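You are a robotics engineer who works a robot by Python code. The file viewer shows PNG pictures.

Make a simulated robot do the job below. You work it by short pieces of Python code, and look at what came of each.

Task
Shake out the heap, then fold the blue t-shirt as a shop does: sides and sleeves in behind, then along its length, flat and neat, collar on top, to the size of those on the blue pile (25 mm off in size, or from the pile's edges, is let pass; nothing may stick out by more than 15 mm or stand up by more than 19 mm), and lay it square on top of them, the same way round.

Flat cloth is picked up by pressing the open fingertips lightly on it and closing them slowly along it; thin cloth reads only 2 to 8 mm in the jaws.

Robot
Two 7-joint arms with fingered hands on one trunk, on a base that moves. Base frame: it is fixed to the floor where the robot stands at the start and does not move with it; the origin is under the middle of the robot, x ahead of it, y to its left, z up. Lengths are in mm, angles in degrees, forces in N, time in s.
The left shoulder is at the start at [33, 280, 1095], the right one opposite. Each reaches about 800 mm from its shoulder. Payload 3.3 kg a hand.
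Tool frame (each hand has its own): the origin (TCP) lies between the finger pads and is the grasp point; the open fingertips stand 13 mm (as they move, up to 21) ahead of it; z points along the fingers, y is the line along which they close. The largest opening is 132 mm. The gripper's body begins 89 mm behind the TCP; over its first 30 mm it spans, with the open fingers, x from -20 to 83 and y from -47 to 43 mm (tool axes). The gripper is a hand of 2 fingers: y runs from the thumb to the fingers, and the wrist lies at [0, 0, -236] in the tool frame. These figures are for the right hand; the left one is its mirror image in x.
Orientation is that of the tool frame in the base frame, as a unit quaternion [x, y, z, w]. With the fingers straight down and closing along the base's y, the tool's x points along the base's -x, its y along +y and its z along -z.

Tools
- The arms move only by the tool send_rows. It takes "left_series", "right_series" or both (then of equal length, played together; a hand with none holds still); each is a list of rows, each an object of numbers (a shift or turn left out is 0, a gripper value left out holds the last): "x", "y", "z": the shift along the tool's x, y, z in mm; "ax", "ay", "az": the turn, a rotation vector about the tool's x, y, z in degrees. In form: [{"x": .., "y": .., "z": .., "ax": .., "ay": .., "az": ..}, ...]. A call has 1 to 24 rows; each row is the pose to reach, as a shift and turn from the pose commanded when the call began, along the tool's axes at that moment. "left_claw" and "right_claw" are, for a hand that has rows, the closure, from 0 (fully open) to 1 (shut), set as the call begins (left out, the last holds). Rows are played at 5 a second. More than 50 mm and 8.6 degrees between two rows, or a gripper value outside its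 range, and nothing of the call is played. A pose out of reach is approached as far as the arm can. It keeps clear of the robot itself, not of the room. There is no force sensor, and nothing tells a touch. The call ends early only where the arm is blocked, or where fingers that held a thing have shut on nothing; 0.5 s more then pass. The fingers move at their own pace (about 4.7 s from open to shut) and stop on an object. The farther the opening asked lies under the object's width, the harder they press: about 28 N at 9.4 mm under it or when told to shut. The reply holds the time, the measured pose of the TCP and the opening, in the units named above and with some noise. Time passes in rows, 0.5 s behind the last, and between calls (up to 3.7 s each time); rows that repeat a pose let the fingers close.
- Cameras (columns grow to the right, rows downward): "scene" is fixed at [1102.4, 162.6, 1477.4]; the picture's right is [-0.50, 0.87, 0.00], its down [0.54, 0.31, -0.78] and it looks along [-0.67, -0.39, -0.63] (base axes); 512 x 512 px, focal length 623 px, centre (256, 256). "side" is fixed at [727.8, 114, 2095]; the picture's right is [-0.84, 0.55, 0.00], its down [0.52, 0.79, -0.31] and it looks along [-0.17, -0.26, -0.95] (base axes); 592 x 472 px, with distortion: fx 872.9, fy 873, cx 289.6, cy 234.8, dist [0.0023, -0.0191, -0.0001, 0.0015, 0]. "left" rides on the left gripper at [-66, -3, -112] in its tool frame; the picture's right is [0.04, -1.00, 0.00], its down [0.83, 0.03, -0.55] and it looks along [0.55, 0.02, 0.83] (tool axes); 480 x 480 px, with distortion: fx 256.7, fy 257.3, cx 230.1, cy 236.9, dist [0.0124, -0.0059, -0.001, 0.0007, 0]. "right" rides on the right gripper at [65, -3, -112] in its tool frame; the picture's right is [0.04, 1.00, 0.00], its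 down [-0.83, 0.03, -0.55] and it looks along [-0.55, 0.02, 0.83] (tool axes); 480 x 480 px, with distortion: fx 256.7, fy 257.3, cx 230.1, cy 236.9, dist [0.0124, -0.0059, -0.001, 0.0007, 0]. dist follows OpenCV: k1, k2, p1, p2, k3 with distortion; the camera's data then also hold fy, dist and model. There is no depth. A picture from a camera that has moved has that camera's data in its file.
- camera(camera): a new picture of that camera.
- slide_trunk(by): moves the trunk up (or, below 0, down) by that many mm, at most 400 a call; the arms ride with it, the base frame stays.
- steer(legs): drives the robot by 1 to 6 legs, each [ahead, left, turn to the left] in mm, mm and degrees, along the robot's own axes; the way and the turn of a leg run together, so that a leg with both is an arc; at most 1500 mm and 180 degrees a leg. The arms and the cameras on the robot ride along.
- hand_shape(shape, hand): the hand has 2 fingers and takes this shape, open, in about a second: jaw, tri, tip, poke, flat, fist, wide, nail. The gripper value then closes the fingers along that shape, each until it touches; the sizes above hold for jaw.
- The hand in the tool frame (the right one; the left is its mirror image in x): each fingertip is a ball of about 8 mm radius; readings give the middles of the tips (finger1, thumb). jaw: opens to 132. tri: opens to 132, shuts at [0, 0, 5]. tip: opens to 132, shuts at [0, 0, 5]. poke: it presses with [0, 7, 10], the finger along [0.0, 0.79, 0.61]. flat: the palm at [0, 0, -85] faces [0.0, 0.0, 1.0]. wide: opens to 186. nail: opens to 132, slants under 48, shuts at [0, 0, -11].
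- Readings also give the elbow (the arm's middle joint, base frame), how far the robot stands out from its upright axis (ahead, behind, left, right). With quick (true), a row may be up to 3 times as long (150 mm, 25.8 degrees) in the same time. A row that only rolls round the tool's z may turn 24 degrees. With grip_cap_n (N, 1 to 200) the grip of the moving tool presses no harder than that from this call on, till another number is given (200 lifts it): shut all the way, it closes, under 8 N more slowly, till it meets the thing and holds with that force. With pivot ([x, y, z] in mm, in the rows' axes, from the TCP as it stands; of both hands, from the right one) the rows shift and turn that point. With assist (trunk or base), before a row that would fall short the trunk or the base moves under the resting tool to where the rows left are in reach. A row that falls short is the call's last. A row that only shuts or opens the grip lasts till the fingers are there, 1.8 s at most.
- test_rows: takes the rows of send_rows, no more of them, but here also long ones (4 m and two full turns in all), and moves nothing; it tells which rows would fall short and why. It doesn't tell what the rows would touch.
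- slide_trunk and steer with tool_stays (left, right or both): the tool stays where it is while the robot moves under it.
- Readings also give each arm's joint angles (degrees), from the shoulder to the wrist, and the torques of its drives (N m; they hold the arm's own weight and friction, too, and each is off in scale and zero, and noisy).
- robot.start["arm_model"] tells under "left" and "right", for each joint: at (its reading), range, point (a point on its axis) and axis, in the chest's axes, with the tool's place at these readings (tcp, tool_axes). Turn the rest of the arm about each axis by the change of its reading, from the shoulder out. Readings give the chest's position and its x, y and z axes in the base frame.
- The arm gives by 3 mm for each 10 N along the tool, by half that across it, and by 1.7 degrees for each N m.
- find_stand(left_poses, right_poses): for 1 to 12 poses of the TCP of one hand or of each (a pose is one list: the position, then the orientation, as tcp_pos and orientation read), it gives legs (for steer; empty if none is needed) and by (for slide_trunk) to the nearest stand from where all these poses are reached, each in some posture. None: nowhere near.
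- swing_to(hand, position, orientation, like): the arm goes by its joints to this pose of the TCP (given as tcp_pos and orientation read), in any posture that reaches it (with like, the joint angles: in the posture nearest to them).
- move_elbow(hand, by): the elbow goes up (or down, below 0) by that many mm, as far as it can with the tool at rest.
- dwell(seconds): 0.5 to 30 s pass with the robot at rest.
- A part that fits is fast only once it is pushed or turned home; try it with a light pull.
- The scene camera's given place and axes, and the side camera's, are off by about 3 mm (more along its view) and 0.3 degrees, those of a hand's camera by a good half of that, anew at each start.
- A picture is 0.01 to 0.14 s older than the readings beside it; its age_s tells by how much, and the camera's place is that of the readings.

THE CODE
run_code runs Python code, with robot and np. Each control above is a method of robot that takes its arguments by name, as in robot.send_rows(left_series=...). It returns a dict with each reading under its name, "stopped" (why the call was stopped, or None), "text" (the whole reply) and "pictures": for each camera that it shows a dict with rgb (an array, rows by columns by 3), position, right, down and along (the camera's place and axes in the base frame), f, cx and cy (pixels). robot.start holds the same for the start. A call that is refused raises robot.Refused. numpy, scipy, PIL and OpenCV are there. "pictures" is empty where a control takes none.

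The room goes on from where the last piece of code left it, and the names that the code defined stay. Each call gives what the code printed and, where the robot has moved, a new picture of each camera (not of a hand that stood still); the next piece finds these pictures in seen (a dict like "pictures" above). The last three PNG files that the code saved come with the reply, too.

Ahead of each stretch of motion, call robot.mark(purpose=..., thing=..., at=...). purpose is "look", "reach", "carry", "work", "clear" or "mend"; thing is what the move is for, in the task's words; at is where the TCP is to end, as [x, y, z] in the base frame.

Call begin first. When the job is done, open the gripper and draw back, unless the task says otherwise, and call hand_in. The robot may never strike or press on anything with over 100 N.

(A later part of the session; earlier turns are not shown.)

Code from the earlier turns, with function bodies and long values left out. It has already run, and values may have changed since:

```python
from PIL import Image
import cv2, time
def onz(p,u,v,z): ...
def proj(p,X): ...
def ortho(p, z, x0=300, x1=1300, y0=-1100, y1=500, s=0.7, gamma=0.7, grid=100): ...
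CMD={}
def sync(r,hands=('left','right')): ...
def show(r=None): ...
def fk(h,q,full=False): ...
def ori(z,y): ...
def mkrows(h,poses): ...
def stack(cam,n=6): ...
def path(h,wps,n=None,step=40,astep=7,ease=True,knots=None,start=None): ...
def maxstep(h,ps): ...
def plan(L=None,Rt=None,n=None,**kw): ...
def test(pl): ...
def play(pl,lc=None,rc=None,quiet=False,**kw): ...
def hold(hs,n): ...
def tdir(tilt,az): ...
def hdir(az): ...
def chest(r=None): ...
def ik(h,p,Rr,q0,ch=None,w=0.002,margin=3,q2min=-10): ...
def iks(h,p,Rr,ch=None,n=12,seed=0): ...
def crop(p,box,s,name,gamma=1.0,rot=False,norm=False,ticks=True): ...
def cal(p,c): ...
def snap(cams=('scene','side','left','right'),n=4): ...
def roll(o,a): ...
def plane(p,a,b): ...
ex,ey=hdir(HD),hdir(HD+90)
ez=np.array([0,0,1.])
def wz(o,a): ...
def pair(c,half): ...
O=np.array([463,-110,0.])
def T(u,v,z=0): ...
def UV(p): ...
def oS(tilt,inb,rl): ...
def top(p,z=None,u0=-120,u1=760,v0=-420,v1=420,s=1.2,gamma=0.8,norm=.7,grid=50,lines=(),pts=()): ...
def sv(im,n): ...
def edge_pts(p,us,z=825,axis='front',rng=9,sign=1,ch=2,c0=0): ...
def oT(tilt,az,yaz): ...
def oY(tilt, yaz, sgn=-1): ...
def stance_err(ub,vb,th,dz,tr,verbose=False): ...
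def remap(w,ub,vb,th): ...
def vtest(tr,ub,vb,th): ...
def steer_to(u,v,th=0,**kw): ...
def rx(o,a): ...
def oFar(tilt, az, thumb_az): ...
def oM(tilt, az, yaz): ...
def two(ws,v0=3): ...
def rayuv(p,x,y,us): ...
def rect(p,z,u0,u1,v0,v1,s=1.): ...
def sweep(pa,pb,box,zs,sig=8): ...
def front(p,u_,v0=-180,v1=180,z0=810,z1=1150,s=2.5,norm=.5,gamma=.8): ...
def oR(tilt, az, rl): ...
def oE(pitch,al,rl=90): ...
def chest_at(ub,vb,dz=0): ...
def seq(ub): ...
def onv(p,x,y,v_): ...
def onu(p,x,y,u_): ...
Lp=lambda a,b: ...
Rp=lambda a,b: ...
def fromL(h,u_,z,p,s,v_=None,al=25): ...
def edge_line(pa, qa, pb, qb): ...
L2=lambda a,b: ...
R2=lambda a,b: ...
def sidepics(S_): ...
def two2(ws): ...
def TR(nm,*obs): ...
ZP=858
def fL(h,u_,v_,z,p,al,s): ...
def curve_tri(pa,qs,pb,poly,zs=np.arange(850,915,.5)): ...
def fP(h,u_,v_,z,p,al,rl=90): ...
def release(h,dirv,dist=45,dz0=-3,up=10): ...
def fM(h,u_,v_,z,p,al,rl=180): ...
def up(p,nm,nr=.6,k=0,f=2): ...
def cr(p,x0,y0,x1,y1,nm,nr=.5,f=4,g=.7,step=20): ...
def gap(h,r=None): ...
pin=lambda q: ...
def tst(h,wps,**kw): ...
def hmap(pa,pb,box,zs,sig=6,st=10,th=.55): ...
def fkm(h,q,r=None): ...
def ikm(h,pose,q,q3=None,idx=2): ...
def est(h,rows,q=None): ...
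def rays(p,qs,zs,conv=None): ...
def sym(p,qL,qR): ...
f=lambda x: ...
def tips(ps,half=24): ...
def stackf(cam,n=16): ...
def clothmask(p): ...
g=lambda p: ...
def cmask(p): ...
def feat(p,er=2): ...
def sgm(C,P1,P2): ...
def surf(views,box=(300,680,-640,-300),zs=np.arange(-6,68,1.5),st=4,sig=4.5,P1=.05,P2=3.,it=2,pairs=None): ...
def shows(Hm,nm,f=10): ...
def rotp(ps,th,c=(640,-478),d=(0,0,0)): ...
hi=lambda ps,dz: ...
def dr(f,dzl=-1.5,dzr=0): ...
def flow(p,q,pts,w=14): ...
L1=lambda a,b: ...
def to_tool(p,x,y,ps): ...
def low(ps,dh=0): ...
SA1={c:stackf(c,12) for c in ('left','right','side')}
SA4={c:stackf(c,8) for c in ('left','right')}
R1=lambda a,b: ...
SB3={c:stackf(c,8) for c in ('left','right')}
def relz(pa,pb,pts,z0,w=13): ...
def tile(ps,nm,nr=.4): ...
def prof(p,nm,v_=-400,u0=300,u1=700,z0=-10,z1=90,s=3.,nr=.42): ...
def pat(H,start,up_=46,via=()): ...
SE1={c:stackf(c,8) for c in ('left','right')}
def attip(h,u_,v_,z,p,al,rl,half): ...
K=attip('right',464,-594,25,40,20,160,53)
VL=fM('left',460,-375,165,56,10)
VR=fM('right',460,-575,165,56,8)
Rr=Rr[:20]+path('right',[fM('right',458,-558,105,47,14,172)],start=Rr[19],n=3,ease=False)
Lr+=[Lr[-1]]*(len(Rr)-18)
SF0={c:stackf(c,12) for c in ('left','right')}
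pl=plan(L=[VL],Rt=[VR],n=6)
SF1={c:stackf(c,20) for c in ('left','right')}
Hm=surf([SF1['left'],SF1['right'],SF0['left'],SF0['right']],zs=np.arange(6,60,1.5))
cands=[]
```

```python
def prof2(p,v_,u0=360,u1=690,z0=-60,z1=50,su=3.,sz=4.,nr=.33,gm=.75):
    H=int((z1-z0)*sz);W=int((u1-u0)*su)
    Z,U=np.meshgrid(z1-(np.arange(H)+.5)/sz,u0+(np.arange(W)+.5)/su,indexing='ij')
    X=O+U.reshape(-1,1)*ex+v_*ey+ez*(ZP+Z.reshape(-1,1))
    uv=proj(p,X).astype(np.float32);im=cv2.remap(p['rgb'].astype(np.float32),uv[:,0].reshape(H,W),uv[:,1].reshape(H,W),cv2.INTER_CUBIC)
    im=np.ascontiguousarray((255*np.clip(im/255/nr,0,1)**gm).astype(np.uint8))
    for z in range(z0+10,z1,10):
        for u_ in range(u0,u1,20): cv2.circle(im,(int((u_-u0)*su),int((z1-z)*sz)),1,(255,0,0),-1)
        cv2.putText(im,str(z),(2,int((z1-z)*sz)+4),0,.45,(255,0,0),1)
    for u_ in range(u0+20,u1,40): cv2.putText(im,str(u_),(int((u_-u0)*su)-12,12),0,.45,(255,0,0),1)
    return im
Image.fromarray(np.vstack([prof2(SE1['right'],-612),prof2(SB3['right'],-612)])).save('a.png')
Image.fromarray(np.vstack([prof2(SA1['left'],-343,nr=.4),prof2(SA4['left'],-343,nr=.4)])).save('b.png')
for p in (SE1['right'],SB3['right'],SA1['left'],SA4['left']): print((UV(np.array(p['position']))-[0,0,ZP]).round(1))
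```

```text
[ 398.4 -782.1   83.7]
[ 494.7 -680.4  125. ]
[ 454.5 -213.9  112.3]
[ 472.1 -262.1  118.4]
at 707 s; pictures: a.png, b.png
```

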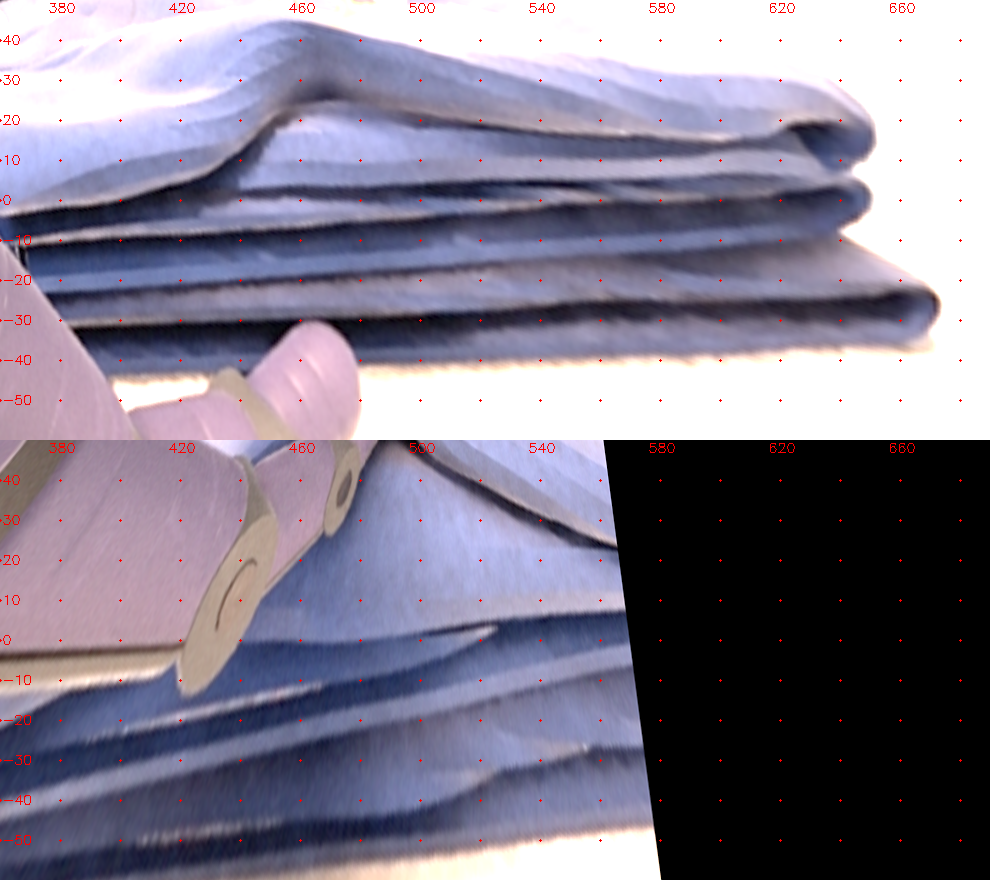

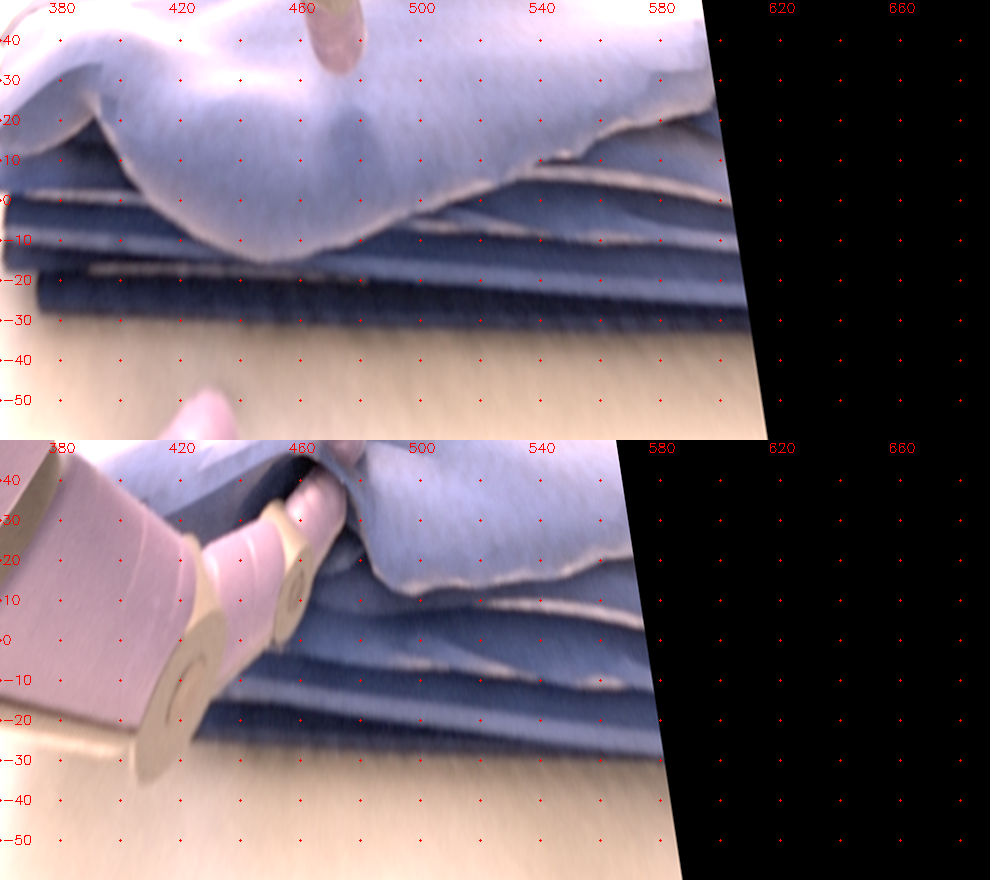

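```python
c=SF1['right']
def to_toolx(p,x,y,ps,x0=0):
    o=np.array(p['position']);d=onz(p,x,y,800)-o
    ol=ps[1].inv().apply(o-ps[0]);dl=ps[1].inv().apply(d);t=(x0-ol[0])/dl[0];return (ol+t*dl)
print('tip',to_toolx(c,99,215,CMD['right']).round(),'knuckle',to_toolx(c,68,222,CMD['right'],10).round(),'joint',to_toolx(c,15,276,CMD['right'],13).round());gap('right')
wco=lambda u_,v_:v_+482.4-0.073*(u_-420)
for al in (70,78,85):
    F0=fM('left',440,-300,20,42,al);F1=fM('left',442,-347,20,42,al)
    Lr=path('left',[fM('left',445,-310,95,48,50),F0],n=14)+[F1]
    r=test({'left':Lr});print(al,tips(F1,28),est('left',Lr)[-2:])
```

```text
tip [  0. -67.   6.] knuckle [ 10. -67. -18.] joint [ 13. -63. -54.]
right_fingertips [[0.4, 64.0, 4.4], [0.7, -64.5, 5.7]]
TEST 15 rows: every row is in reach
left fingertips at the last pose, as now bent (base frame): [[945.0, -467.0, 878.0], [821.0, -503.0, 878.0]]
70 [[468.3, -337.4, 20.0], [415.7, -356.6, 20.0]] [([110.0, 35.0, -114.0, 71.0, -30.0, 37.0, -192.0], [145.0, -32.0, 1110.0]), ([109.0, 30.0, -112.0, 71.0, -30.0, 33.0, -188.0], [158.0, -56.0, 1109.0])]
TEST 15 rows: every row is in reach
left fingertips at the last pose, as now bent (base frame): [[946.0, -476.0, 878.0], [819.0, -494.0, 878.0]]
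78 [[469.4, -341.2, 20.0], [414.6, -352.8, 20.0]] [([109.0, 30.0, -118.0, 60.0, -29.0, 50.0, -198.0], [158.0, -56.0, 1110.0]), ([108.0, 25.0, -115.0, 60.0, -29.0, 46.0, -195.0], [168.0, -78.0, 1108.0])]
TEST 15 rows: every row is in reach
left fingertips at the last pose, as now bent (base frame): [[947.0, -484.0, 878.0], [818.0, -486.0, 878.0]]
85 [[469.9, -344.6, 20.0], [414.1, -349.4, 20.0]] [([108.0, 24.0, -124.0, 48.0, -26.0, 63.0, -202.0], [170.0, -83.0, 1105.0]), ([107.0, 19.0, -121.0, 49.0, -26.0, 58.0, -199.0], [177.0, -105.0, 1104.0])]
at 707 s; pictures: scene, side
```

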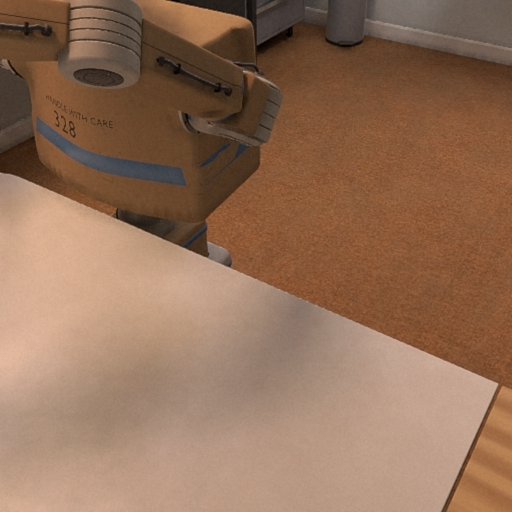

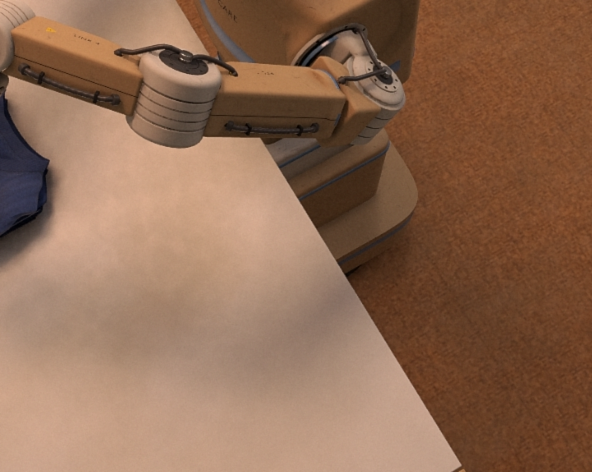

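```python
F0=fM('left',439,-300,19,44,84)
N0=fM('right',638,-708,19,12,4)
Lr=path('left',[fM('left',445,-318,100,50,50),F0],n=17)
Rr=path('right',[fM('right',560,-690,110,30,6),fM('right',630,-708,45,15,4),N0],n=17)
print(maxstep('left',Lr),maxstep('right',Rr))
for q in Rr[8::2]: print(tips(q,64.5))
for q in Lr[10::2]: print(tips(q,28))
r=test({'left':Lr,'right':Rr+[]});assert 'every row' in r['text']
print(est('right',Rr)[-1],UV(N0[0]+N0[1].apply([0,0,-236]))-[0,0,ZP])
robot.mark(purpose='mend',thing='blue t-shirt, nudge the side edges in',at=F0[0].round().tolist())
r=play({'left':Lr,'right':Rr},lc=0.70)
SG0={c:stackf(c,8) for c in ('left','right')}
up(SG0['left'],'a.png',.5);up(SG0['right'],'b.png',.5)
```

```text
(np.float64(12.619140925615909), np.float64(4.866183330774392)) (np.float64(20.986135909119987), np.float64(3.0028435386924075))
[[561.0, -751.2, 114.2], [547.2, -623.0, 114.1]]
[[587.4, -762.0, 95.0], [575.2, -633.6, 94.9]]
[[616.6, -769.7, 70.0], [606.1, -641.1, 69.8]]
[[636.4, -772.4, 40.7], [627.4, -643.7, 40.7]]
[[642.5, -772.3, 19.0], [633.5, -643.7, 19.0]]
[[467.0, -297.0, 81.0], [419.0, -325.8, 81.3]]
[[467.2, -295.2, 58.6], [415.0, -315.6, 59.0]]
[[467.0, -295.5, 34.3], [412.2, -306.9, 34.6]]
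[[466.8, -297.1, 19.0], [411.2, -302.9, 19.0]]
TEST 17 rows: every row is in reach
left fingertips at the last pose, as now bent (base frame): [[947.0, -435.0, 877.0], [818.0, -440.0, 877.0]]
right fingertips at the last pose, as now bent (base frame): [[1056.0, -920.0, 876.0], [1055.0, -791.0, 877.0]]
([97.0, 21.0, -131.0, 58.0, 5.0, -30.0, -146.0], [183.0, -822.0, 1052.0]) [ 402.84066336 -724.44394271   69.10671749]
t 711.2 stopped None base [296.9, -563.9, -3.4] chest [318.9, -562.7, 1057.2] [0.9946, -0.0559, -0.088]
  left [882.9, -433.5, 880.7] z [ 0.03 -0.72 -0.7 ] y [ 1.    0.04 -0.  ] w 38.6 q [114.3, 23.0, -144.3, 55.1, 9.7, 60.2, -173.5] elb [620.0, -200.0, 1127.0]
  right [1051.1, -856.3, 876.8] z [ 0.98  0.01 -0.21] y [ 0.01 -1.   -0.  ] w 109.9 q [97.5, 21.9, -128.7, 59.8, 4.2, -30.6, -147.4] elb [591.0, -947.0, 1052.0]
  err left [ 0.8 -0.1  0.2] 0.2
  err right [ 0.7  0.4 -1.2] 0.4
at 711 s; pictures: scene, right, left, side, a.png, b.png
```

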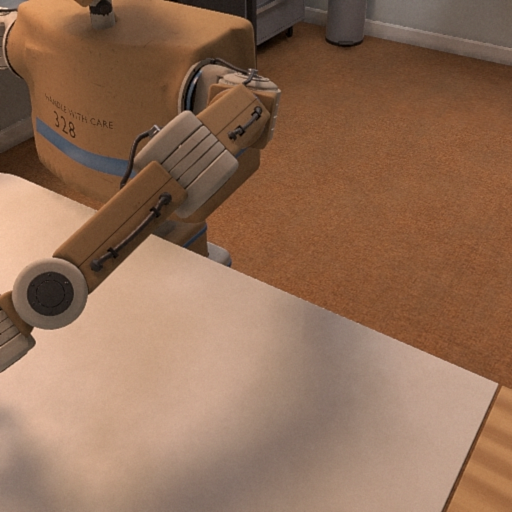

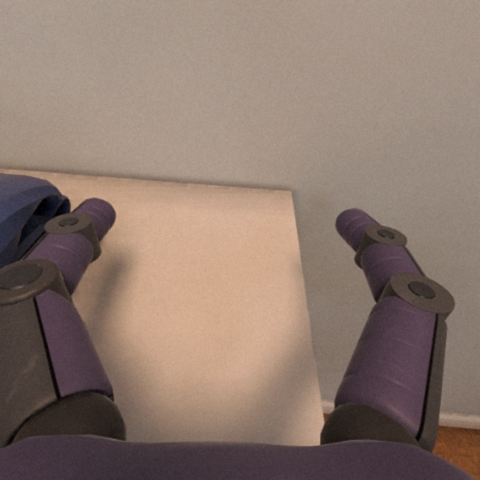

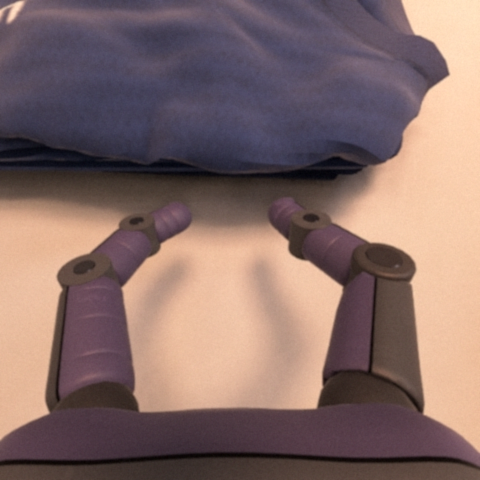

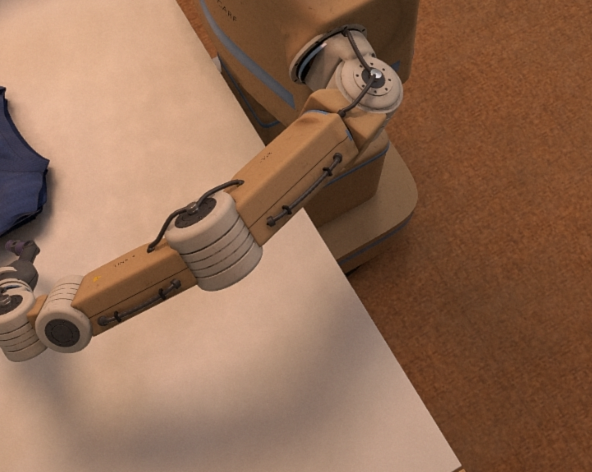

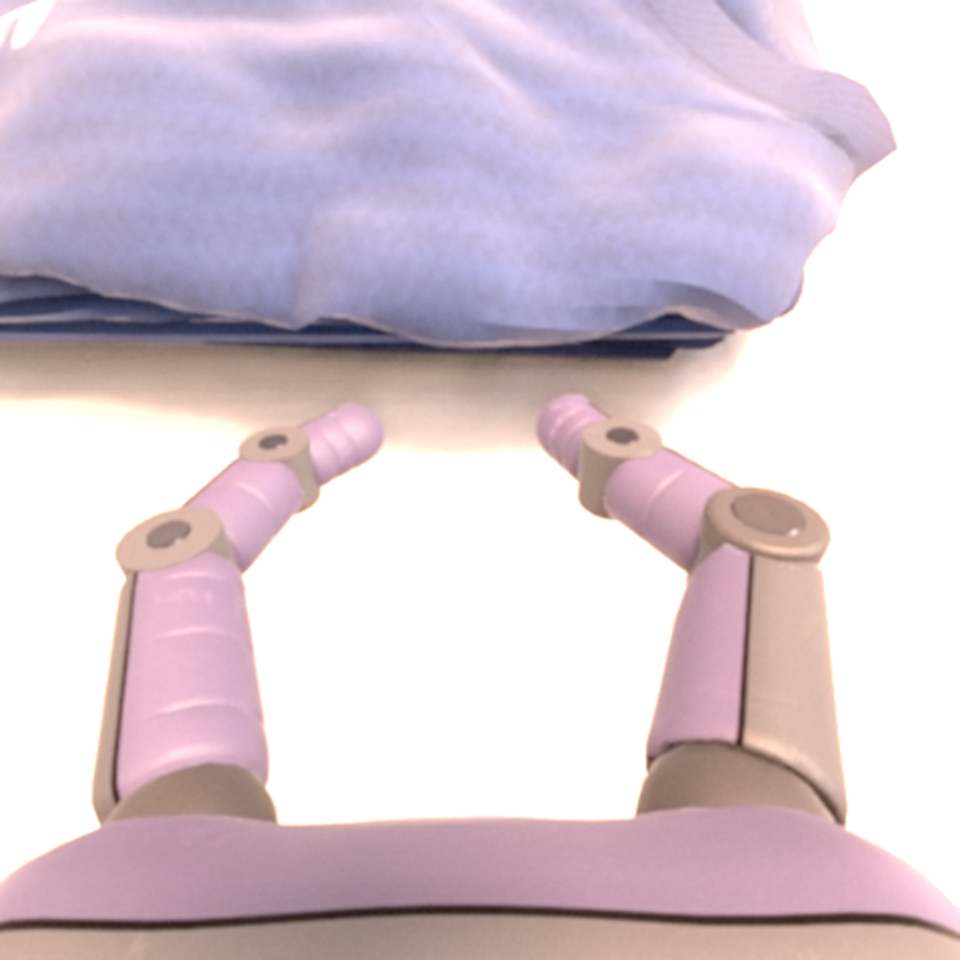

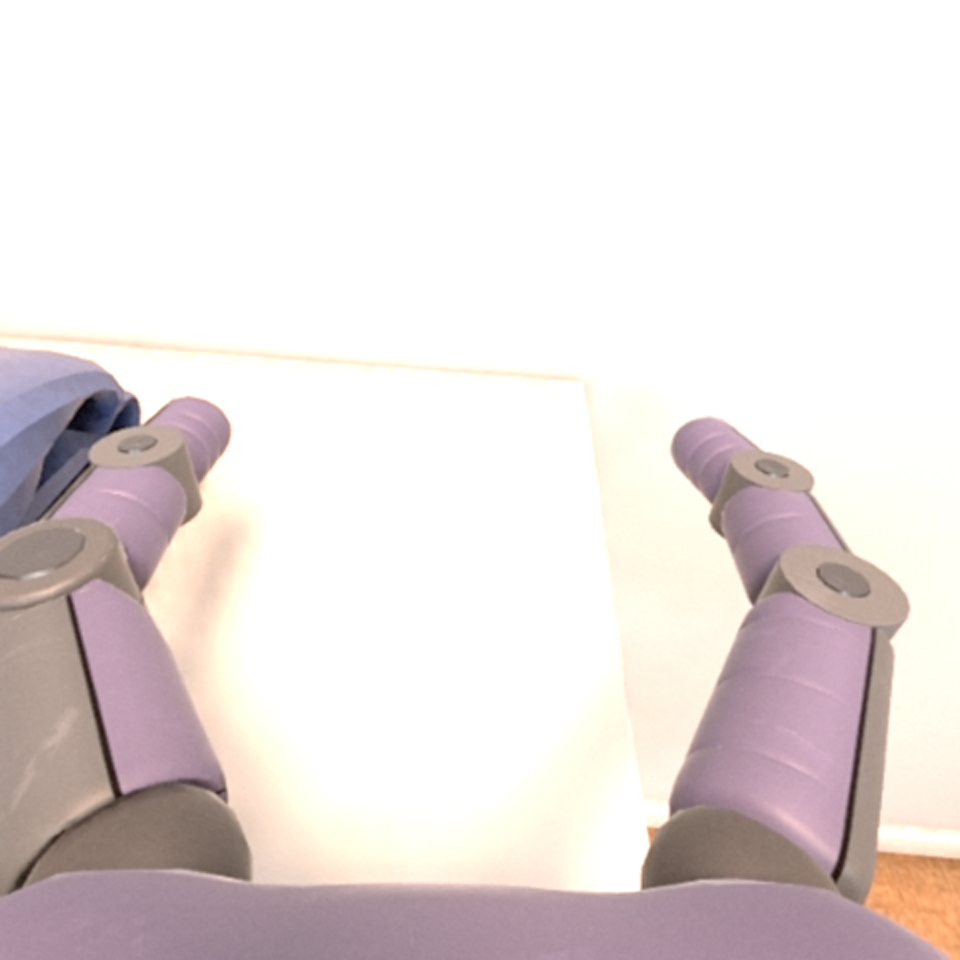

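```python
a=SG0['left'];print(UV(a['position'])-[0,0,ZP])
qs=[(100,156),(148,164),(175,160),(200,168),(235,173.5),(262,172.5),(285,169),(310,164),(340,156),(375,164)]
rays(a,[(str(q),q) for q in qs],[10,15,20,25,30,35])
m=cmask(SF1['left']);cs,_=cv2.findContours(m,cv2.RETR_EXTERNAL,cv2.CHAIN_APPROX_NONE);cn=cs[0][:,0,:].astype(float)
le=cn[(cn[:,0]<235)&(cn[:,1]>110)&(cn[:,1]<325)];le=le[np.argsort(le[:,1])][::6]
curve_tri(a,qs,SF1['left'],le,zs=np.arange(845,905,.5))
```

```text
[ 432.97660089 -263.13240598  146.8       ]
(100, 156) [(10, [520.0, -336.0]), (15, [517.0, -333.0]), (20, [513.0, -331.0]), (25, [510.0, -328.0]), (30, [507.0, -325.0]), (35, [504.0, -323.0])]
(148, 164) [(10, [490.0, -333.0]), (15, [488.0, -330.0]), (20, [486.0, -328.0]), (25, [484.0, -325.0]), (30, [482.0, -323.0]), (35, [480.0, -320.0])]
(175, 160) [(10, [475.0, -336.0]), (15, [473.0, -334.0]), (20, [472.0, -331.0]), (25, [470.0, -328.0]), (30, [469.0, -326.0]), (35, [467.0, -323.0])]
(200, 168) [(10, [460.0, -332.0]), (15, [459.0, -330.0]), (20, [458.0, -327.0]), (25, [457.0, -325.0]), (30, [456.0, -322.0]), (35, [455.0, -320.0])]
(235, 173.5) [(10, [439.0, -330.0]), (15, [439.0, -328.0]), (20, [439.0, -325.0]), (25, [438.0, -323.0]), (30, [438.0, -320.0]), (35, [438.0, -318.0])]
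(262, 172.5) [(10, [424.0, -332.0]), (15, [424.0, -329.0]), (20, [424.0, -327.0]), (25, [425.0, -324.0]), (30, [425.0, -322.0]), (35, [425.0, -319.0])]
(285, 169) [(10, [411.0, -334.0]), (15, [412.0, -332.0]), (20, [412.0, -329.0]), (25, [413.0, -327.0]), (30, [414.0, -324.0]), (35, [415.0, -321.0])]
(310, 164) [(10, [397.0, -338.0]), (15, [398.0, -336.0]), (20, [399.0, -333.0]), (25, [401.0, -330.0]), (30, [402.0, -327.0]), (35, [403.0, -325.0])]
(340, 156) [(10, [380.0, -344.0]), (15, [382.0, -341.0]), (20, [384.0, -338.0]), (25, [385.0, -336.0]), (30, [387.0, -333.0]), (35, [389.0, -330.0])]
(375, 164) [(10, [360.0, -341.0]), (15, [363.0, -338.0]), (20, [365.0, -335.0]), (25, [368.0, -332.0]), (30, [371.0, -329.0]), (35, [373.0, -326.0])]
(100, 156) [ 516. -333.   16.] 0.1
(148, 164) [ 490. -332.   12.] 0.0
(175, 160) [ 471. -330.   22.] 0.1
(200, 168) [ 458. -329.   16.] 0.2
(235, 173.5) [ 439. -328.   15.] 0.1
(262, 172.5) [ 424. -329.   16.] 0.1
(285, 169) [ 412. -331.   17.] 0.1
(310, 164) [ 398. -335.   17.] 0.1
(340, 156) [ 383. -339.   18.] 0.1
(375, 164) [ 361. -340.   12.] 2.1
at 711 s; pictures: none, as the robot has not moved
```

```python
F1=fM('left',433,-345,21,44,84);N1=fM('right',638,-682,21,12,4)
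Lr=path('left',[fM('left',434,-320,20,44,84),F1],n=9);Rr=path('right',[N1],n=9)
assert 'every row' in test({'left':Lr,'right':Rr})['text']
robot.mark(purpose='mend',thing='blue t-shirt, nudge the side edges in',at=F1[0].round().tolist())
r=play({'left':Lr,'right':Rr});gap('left');gap('right')
SG1={c:stackf(c,8) for c in ('left','right','side')}
up(SG1['left'],'a.png',.5);up(SG1['right'],'b.png',.5);cr(SG1['side'],0,70,90,260,'c.png',nr=.36,f=5,step=10,g=.8)
```

```text
TEST 9 rows: every row is in reach
left fingertips at the last pose, as now bent (base frame): [[902.0, -481.0, 879.0], [846.0, -483.0, 879.0]]
right fingertips at the last pose, as now bent (base frame): [[1058.0, -894.0, 878.0], [1057.0, -765.0, 879.0]]
t 713.5 stopped None base [296.9, -563.9, -3.4] chest [318.9, -562.8, 1057.2] [0.9946, -0.0559, -0.088]
  left [874.0, -478.9, 883.0] z [ 0.03 -0.72 -0.7 ] y [ 1.    0.04 -0.  ] w 38.6 q [116.0, 19.4, -143.3, 59.7, 8.5, 54.4, -170.9] elb [622.0, -218.0, 1137.0]
  right [1052.7, -830.4, 879.6] z [ 0.98  0.01 -0.21] y [ 0.01 -1.   -0.  ] w 109.9 q [97.4, 19.0, -127.1, 59.5, 1.6, -32.7, -146.6] elb [596.0, -933.0, 1053.0]
  err left [ 0.7 -1.   0.5] 0.2
  err right [ 0.7  0.3 -0.4] 0.3
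left_fingertips [[0.0, 27.6, 5.2], [0.2, -28.0, 5.8]]
right_fingertips [[0.4, 64.0, 4.4], [0.7, -64.5, 5.7]]
at 715 s; pictures: scene, right, left, side, a.png, b.png, c.png
```

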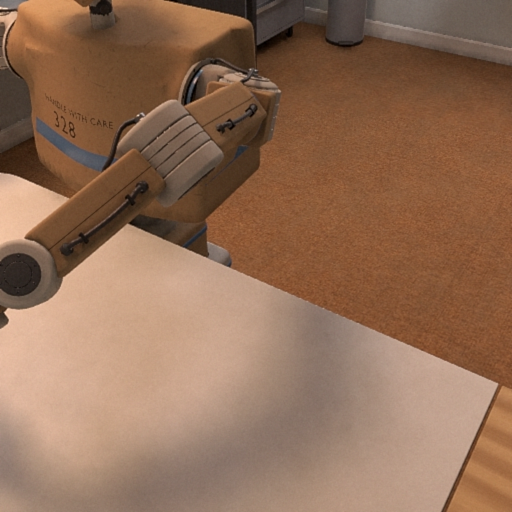

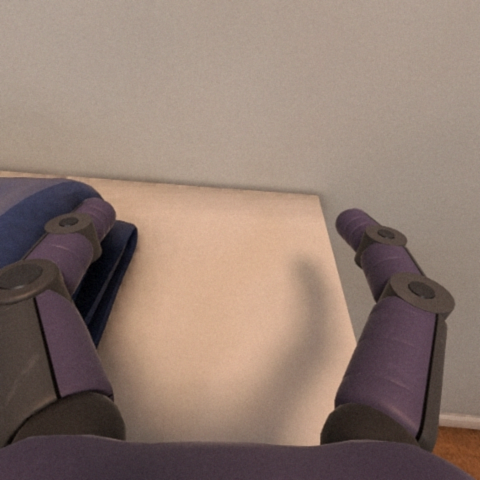

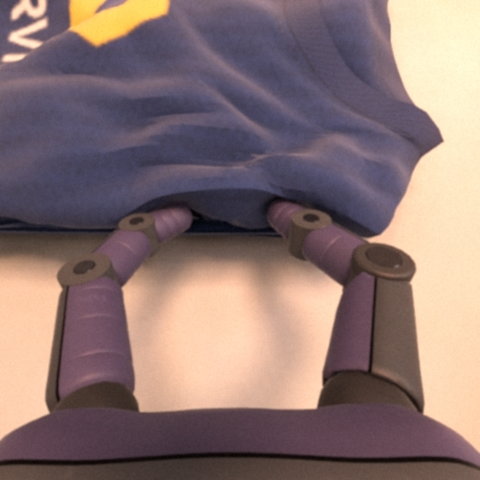

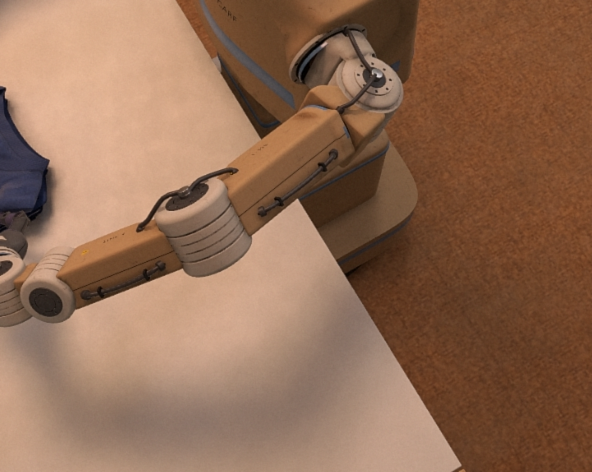

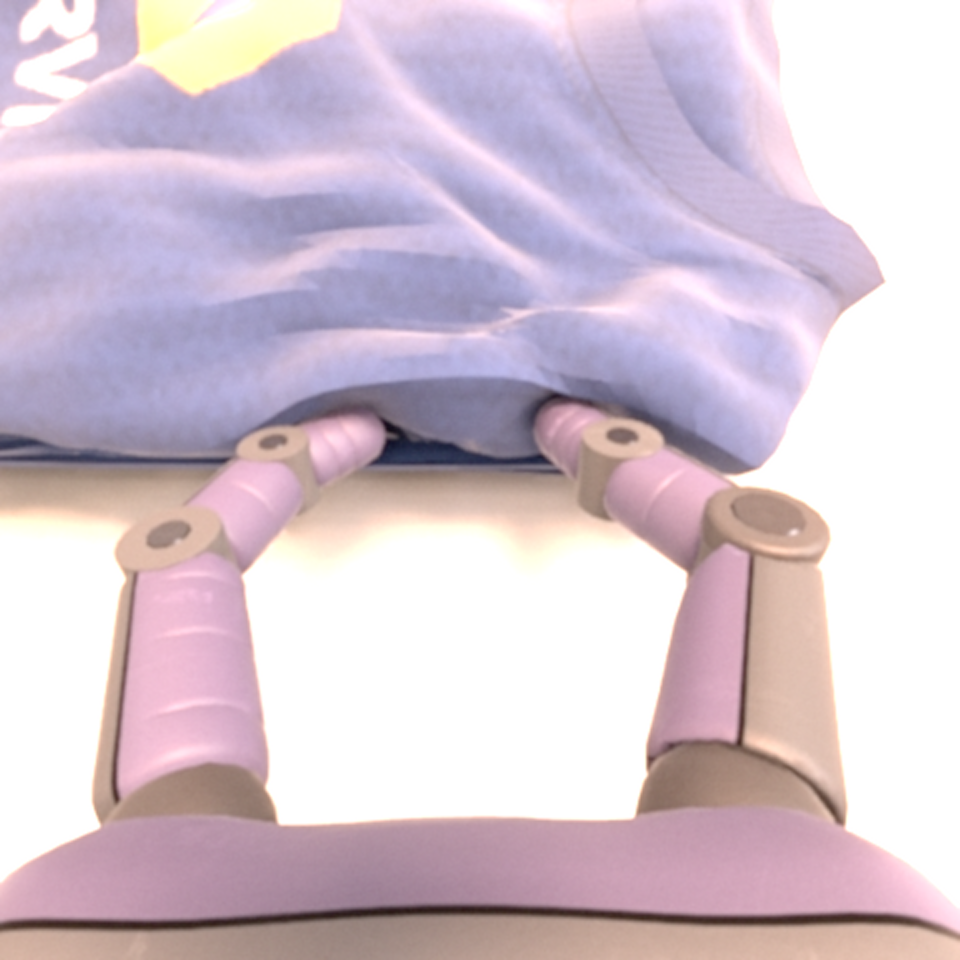

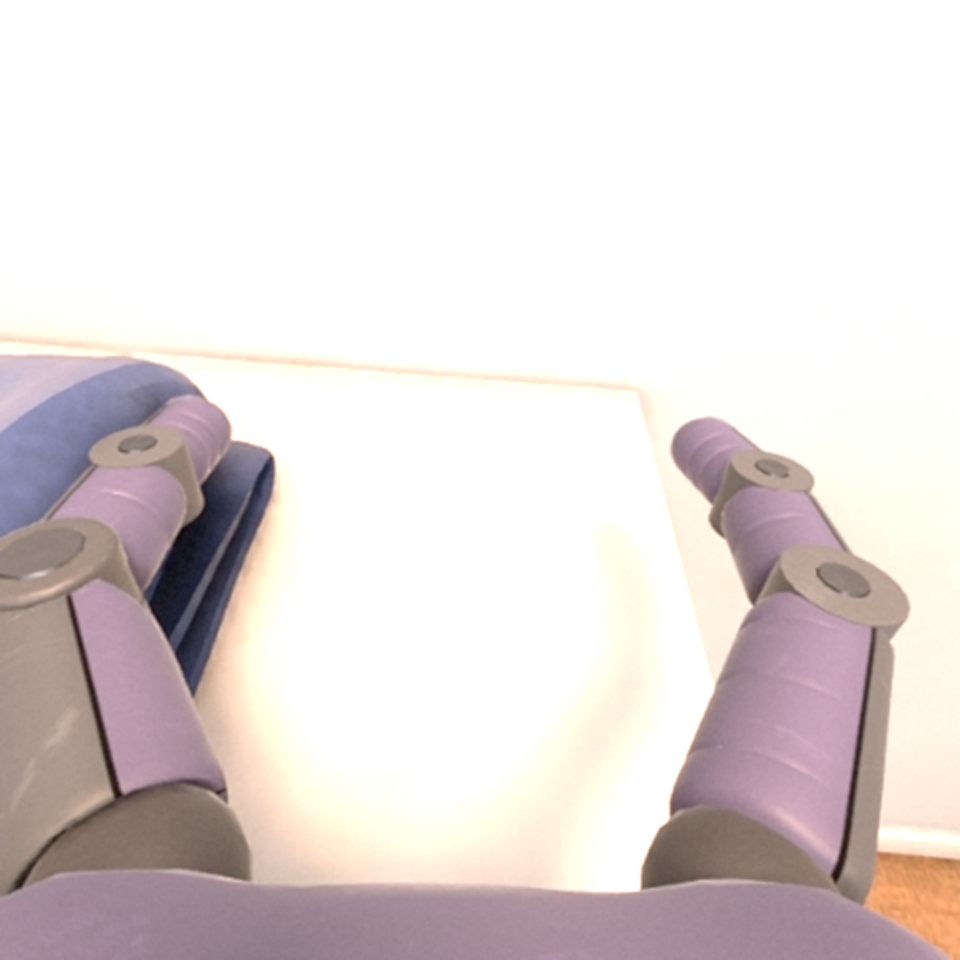

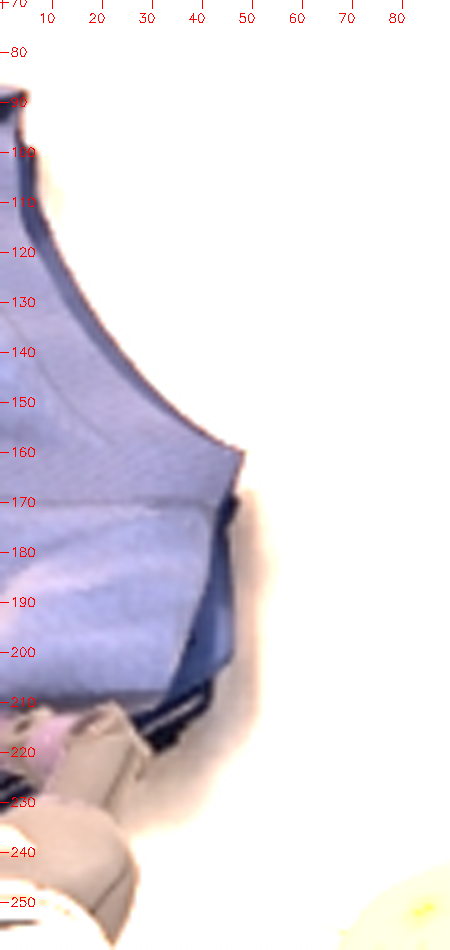

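```python
th=lambda u_,v_,z,p=24,al=16,rl=195:attip('right',u_,v_,z,p,al,rl,-64.5)
K1=th(446,-376,27);K2=th(542,-386,25)
print(tips(K1,64.5),UV(K1[0]+K1[1].apply([-40,0,-120]))-[0,0,ZP])
Rr=path('right',[fM('right',636,-697,24,12,4),fM('right',600,-680,85,18,7),hi(K1,52)],n=16,knots=[.14,.42,1])
print(maxstep('right',Rr));
for q in Rr[:8]: print(tips(q,64.5))
r=test({'right':Rr+[hi(K1,25),K1,hi(K1,40),hi(K2,45),K2]});e=est('right',Rr+[K1,K2]);print(e[-2:],min(x[1][2] for x in e))
```

```text
[[493.4, -492.0, 57.5], [446.0, -376.0, 27.0]] [ 347.67753197 -479.77644623   57.79596546]
(np.float64(44.901884288378184), np.float64(2.5061425126351424))
[[642.6, -750.8, 21.1], [633.6, -622.1, 21.1]]
[[642.0, -758.2, 22.2], [633.0, -629.5, 22.2]]
[[640.1, -761.3, 24.8], [630.8, -632.6, 24.7]]
[[635.3, -759.5, 37.6], [624.3, -630.9, 37.5]]
[[626.9, -755.4, 58.2], [614.2, -627.0, 58.1]]
[[616.6, -749.7, 77.2], [602.3, -621.5, 77.1]]
[[606.5, -742.8, 85.7], [590.2, -614.9, 85.1]]
[[596.8, -731.3, 89.7], [576.7, -604.0, 85.3]]
TEST 21 rows: every row is in reach
right fingertips at the last pose, as now bent (base frame): [[1020.0, -647.0, 913.0], [979.0, -528.0, 883.0]]
[([112.0, -3.0, -115.0, 87.0, -44.0, -45.0, -126.0], [183.0, -699.0, 1132.0]), ([107.0, -7.0, -123.0, 58.0, -27.0, -26.0, -142.0], [186.0, -679.0, 1103.0])] 1050.0
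at 715 s; pictures: scene, side
```

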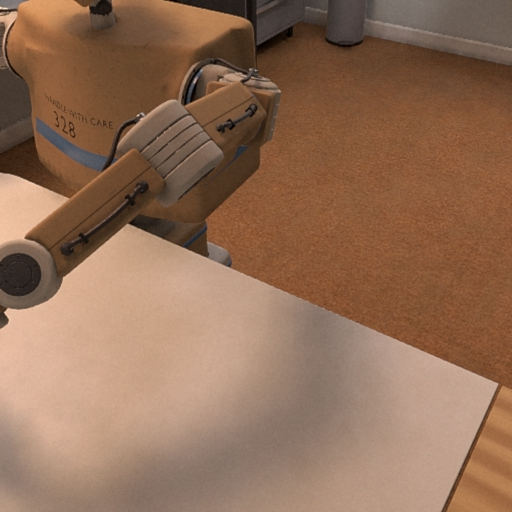

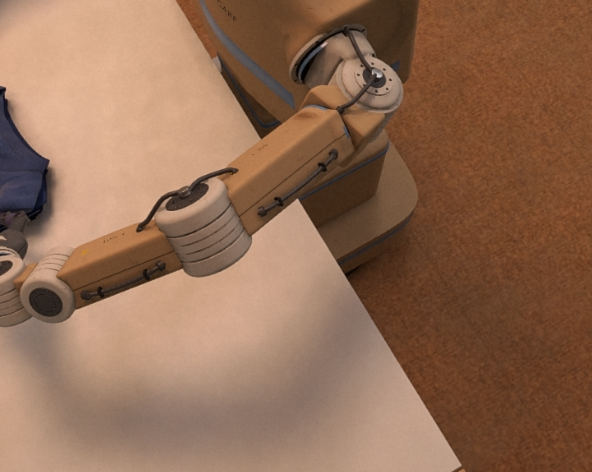

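```python
Rr=path('right',[fM('right',636,-697,24,12,4),fM('right',600,-680,85,18,7),hi(K1,52)],n=18,knots=[.12,.36,1])
robot.mark(purpose='work',thing='blue t-shirt, press the left ridge flat',at=K1[0].round().tolist())
r=play({'right':Rr},quiet=True)
SH0={c:stackf(c,4) for c in ('left','right')}
r=play({'right':[hi(K1,d) for d in (42,26,13,5,1,0)]})
SH1={c:stackf(c,4) for c in ('left','right')}
up(SH0['right'],'c.png',.5);up(SH1['left'],'a.png',.5);up(SH1['right'],'b.png',.5)
```

```text
t 720.9 stopped None base [296.9, -563.9, -3.4] chest [318.6, -561.7, 1056.6] [0.9946, -0.056, -0.0879]
  left [873.9, -477.9, 882.9] z [ 0.03 -0.72 -0.7 ] y [ 1.    0.04 -0.  ] w 38.6 q [116.0, 19.4, -143.2, 59.6, 8.5, 54.5, -170.9] elb [622.0, -218.0, 1136.0]
  right [899.7, -573.5, 902.4] z [ 0.89  0.2  -0.41] y [ 0.31 -0.92  0.23] w 109.9 q [112.6, -2.3, -114.5, 87.6, -45.2, -44.6, -125.8] elb [599.0, -822.0, 1134.0]
  err right [-0.4  0.1  0.1] 0.3
at 725 s; pictures: scene, right, side, c.png, a.png, b.png
```

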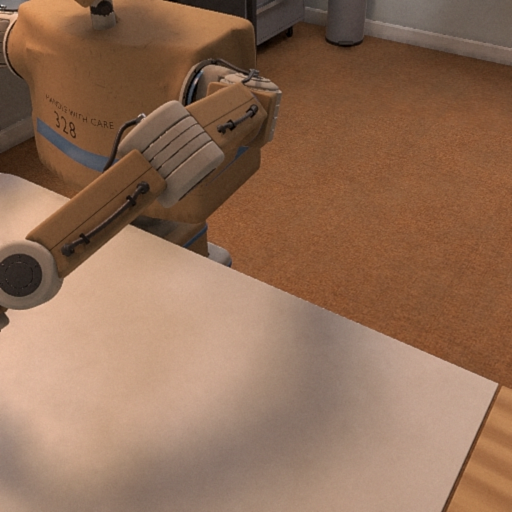

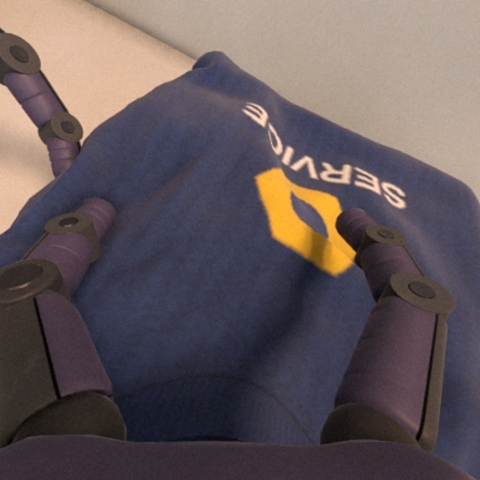

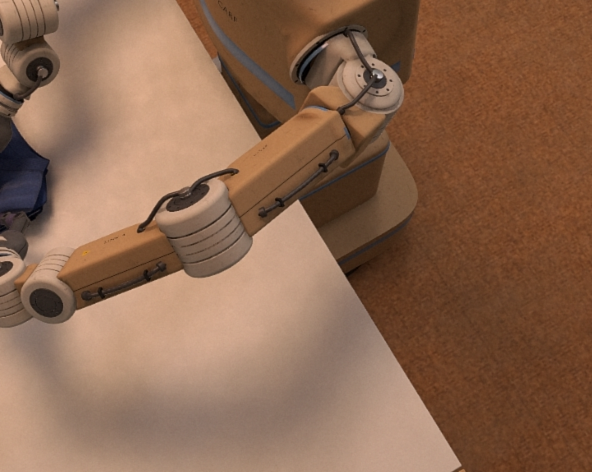

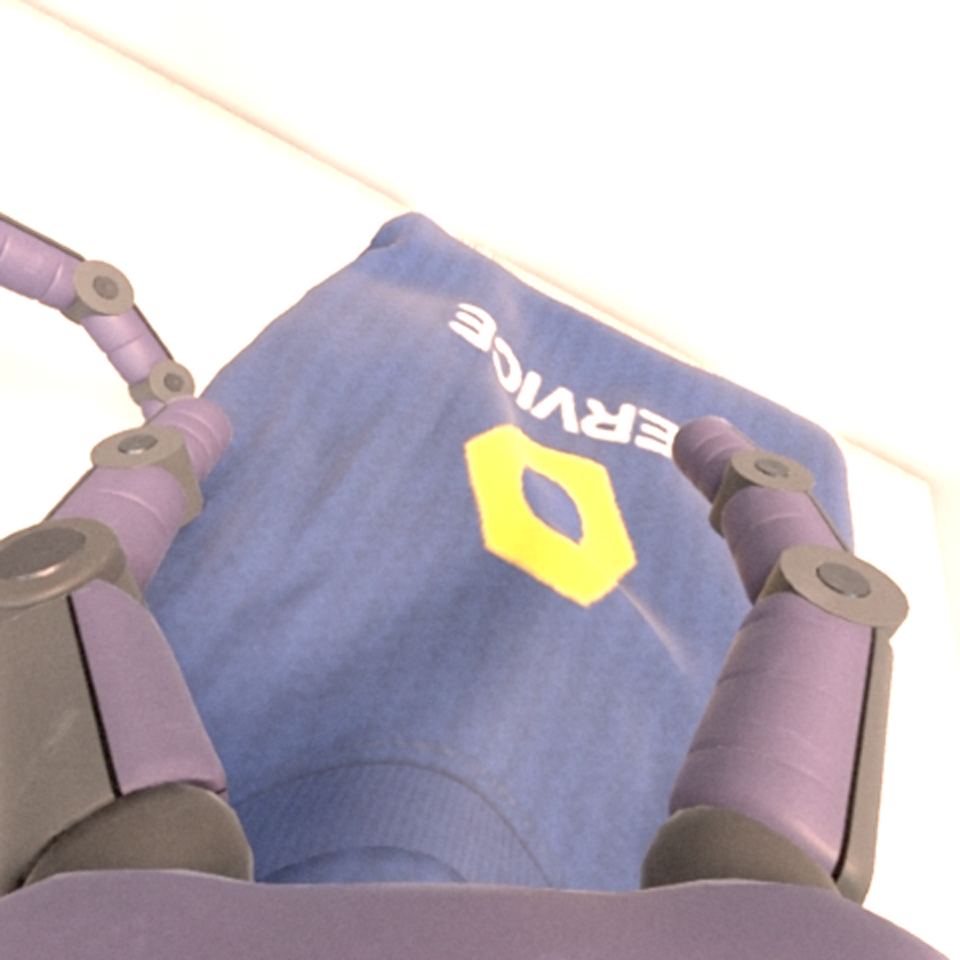

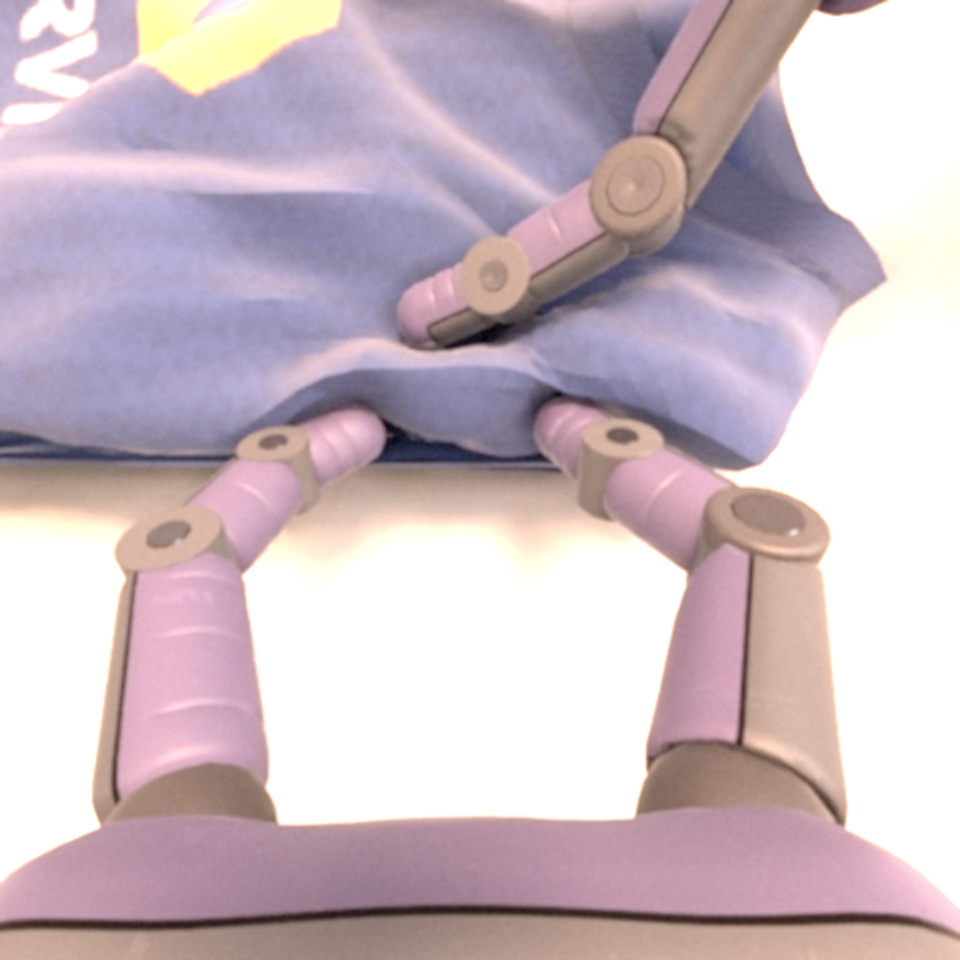

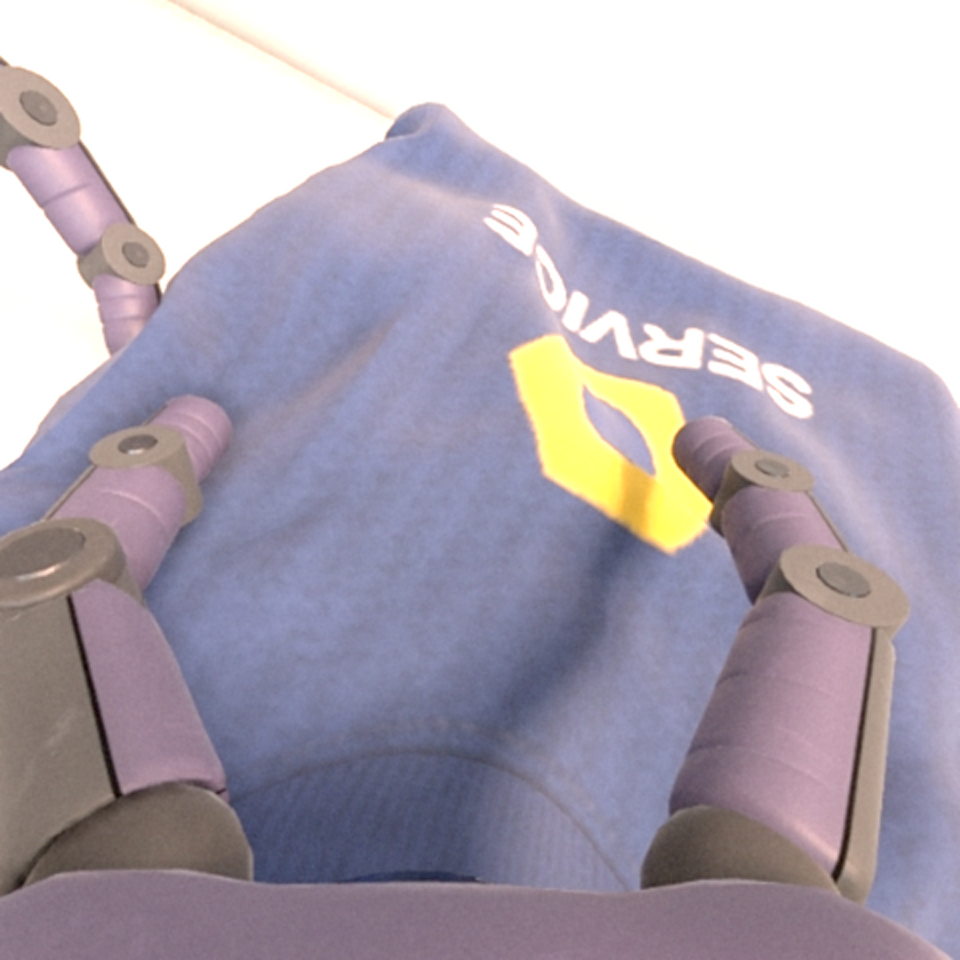

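```python
Rr=[th(446-2*f,-376-24*f,27-1.5*min(1,3*f)) for f in (.05,.2,.4,.6,.8,.95,1,1,1)]
Lr=[CMD['left']]*5+path('left',[fM('left',434,-325,19,44,84),F0],n=8)
Rr+=[hi(Rr[-1],5),hi(Rr[-1],20)];Rr+=path('right',[th(470,-394,70),hi(K2,48)],start=Rr[-1],n=6)
Lr+=[Lr[-1]]*(len(Rr)-len(Lr))
assert 'every row' in test({'left':Lr,'right':Rr})['text']
robot.mark(purpose='work',thing='blue t-shirt, stroke the left ridge flat',at=Rr[6][0].round().tolist())
r=play({'left':Lr,'right':Rr})
SH2={c:stackf(c,8) for c in ('left','right')}
up(SH2['left'],'a.png',.5);up(SH2['right'],'b.png',.5)
Image.fromarray(np.hstack([top(p,z=ZP+16,u0=330,u1=540,v0=-440,v1=-300,s=4,norm=.55,lines=(-330,-340)) for p in (SG0['left'],SH2['left'])])).save('c.png')
```

```text
TEST 17 rows: every row is in reach
left fingertips at the last pose, as now bent (base frame): [[911.0, -437.0, 877.0], [855.0, -438.0, 877.0]]
right fingertips at the last pose, as now bent (base frame): [[1020.0, -647.0, 961.0], [979.0, -528.0, 931.0]]
t 729.1 stopped None base [296.9, -563.9, -3.4] chest [318.9, -561.6, 1056.6] [0.9945, -0.056, -0.0882]
  left [882.8, -433.3, 881.2] z [ 0.03 -0.72 -0.7 ] y [ 1.    0.04 -0.  ] w 38.6 q [114.5, 22.9, -144.5, 55.1, 10.2, 60.2, -173.0] elb [620.0, -201.0, 1127.0]
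  right [995.7, -589.1, 949.1] z [ 0.89  0.2  -0.41] y [ 0.31 -0.92  0.23] w 111.1 q [112.4, -5.3, -117.5, 59.5, -32.7, -23.5, -143.1] elb [598.0, -807.0, 1131.0]
  err left [0.7 0.1 0.7] 0.2
  err right [0.5 0.5 0.8] 0.3
at 729 s; pictures: scene, right, left, side, a.png, b.png, c.png
```

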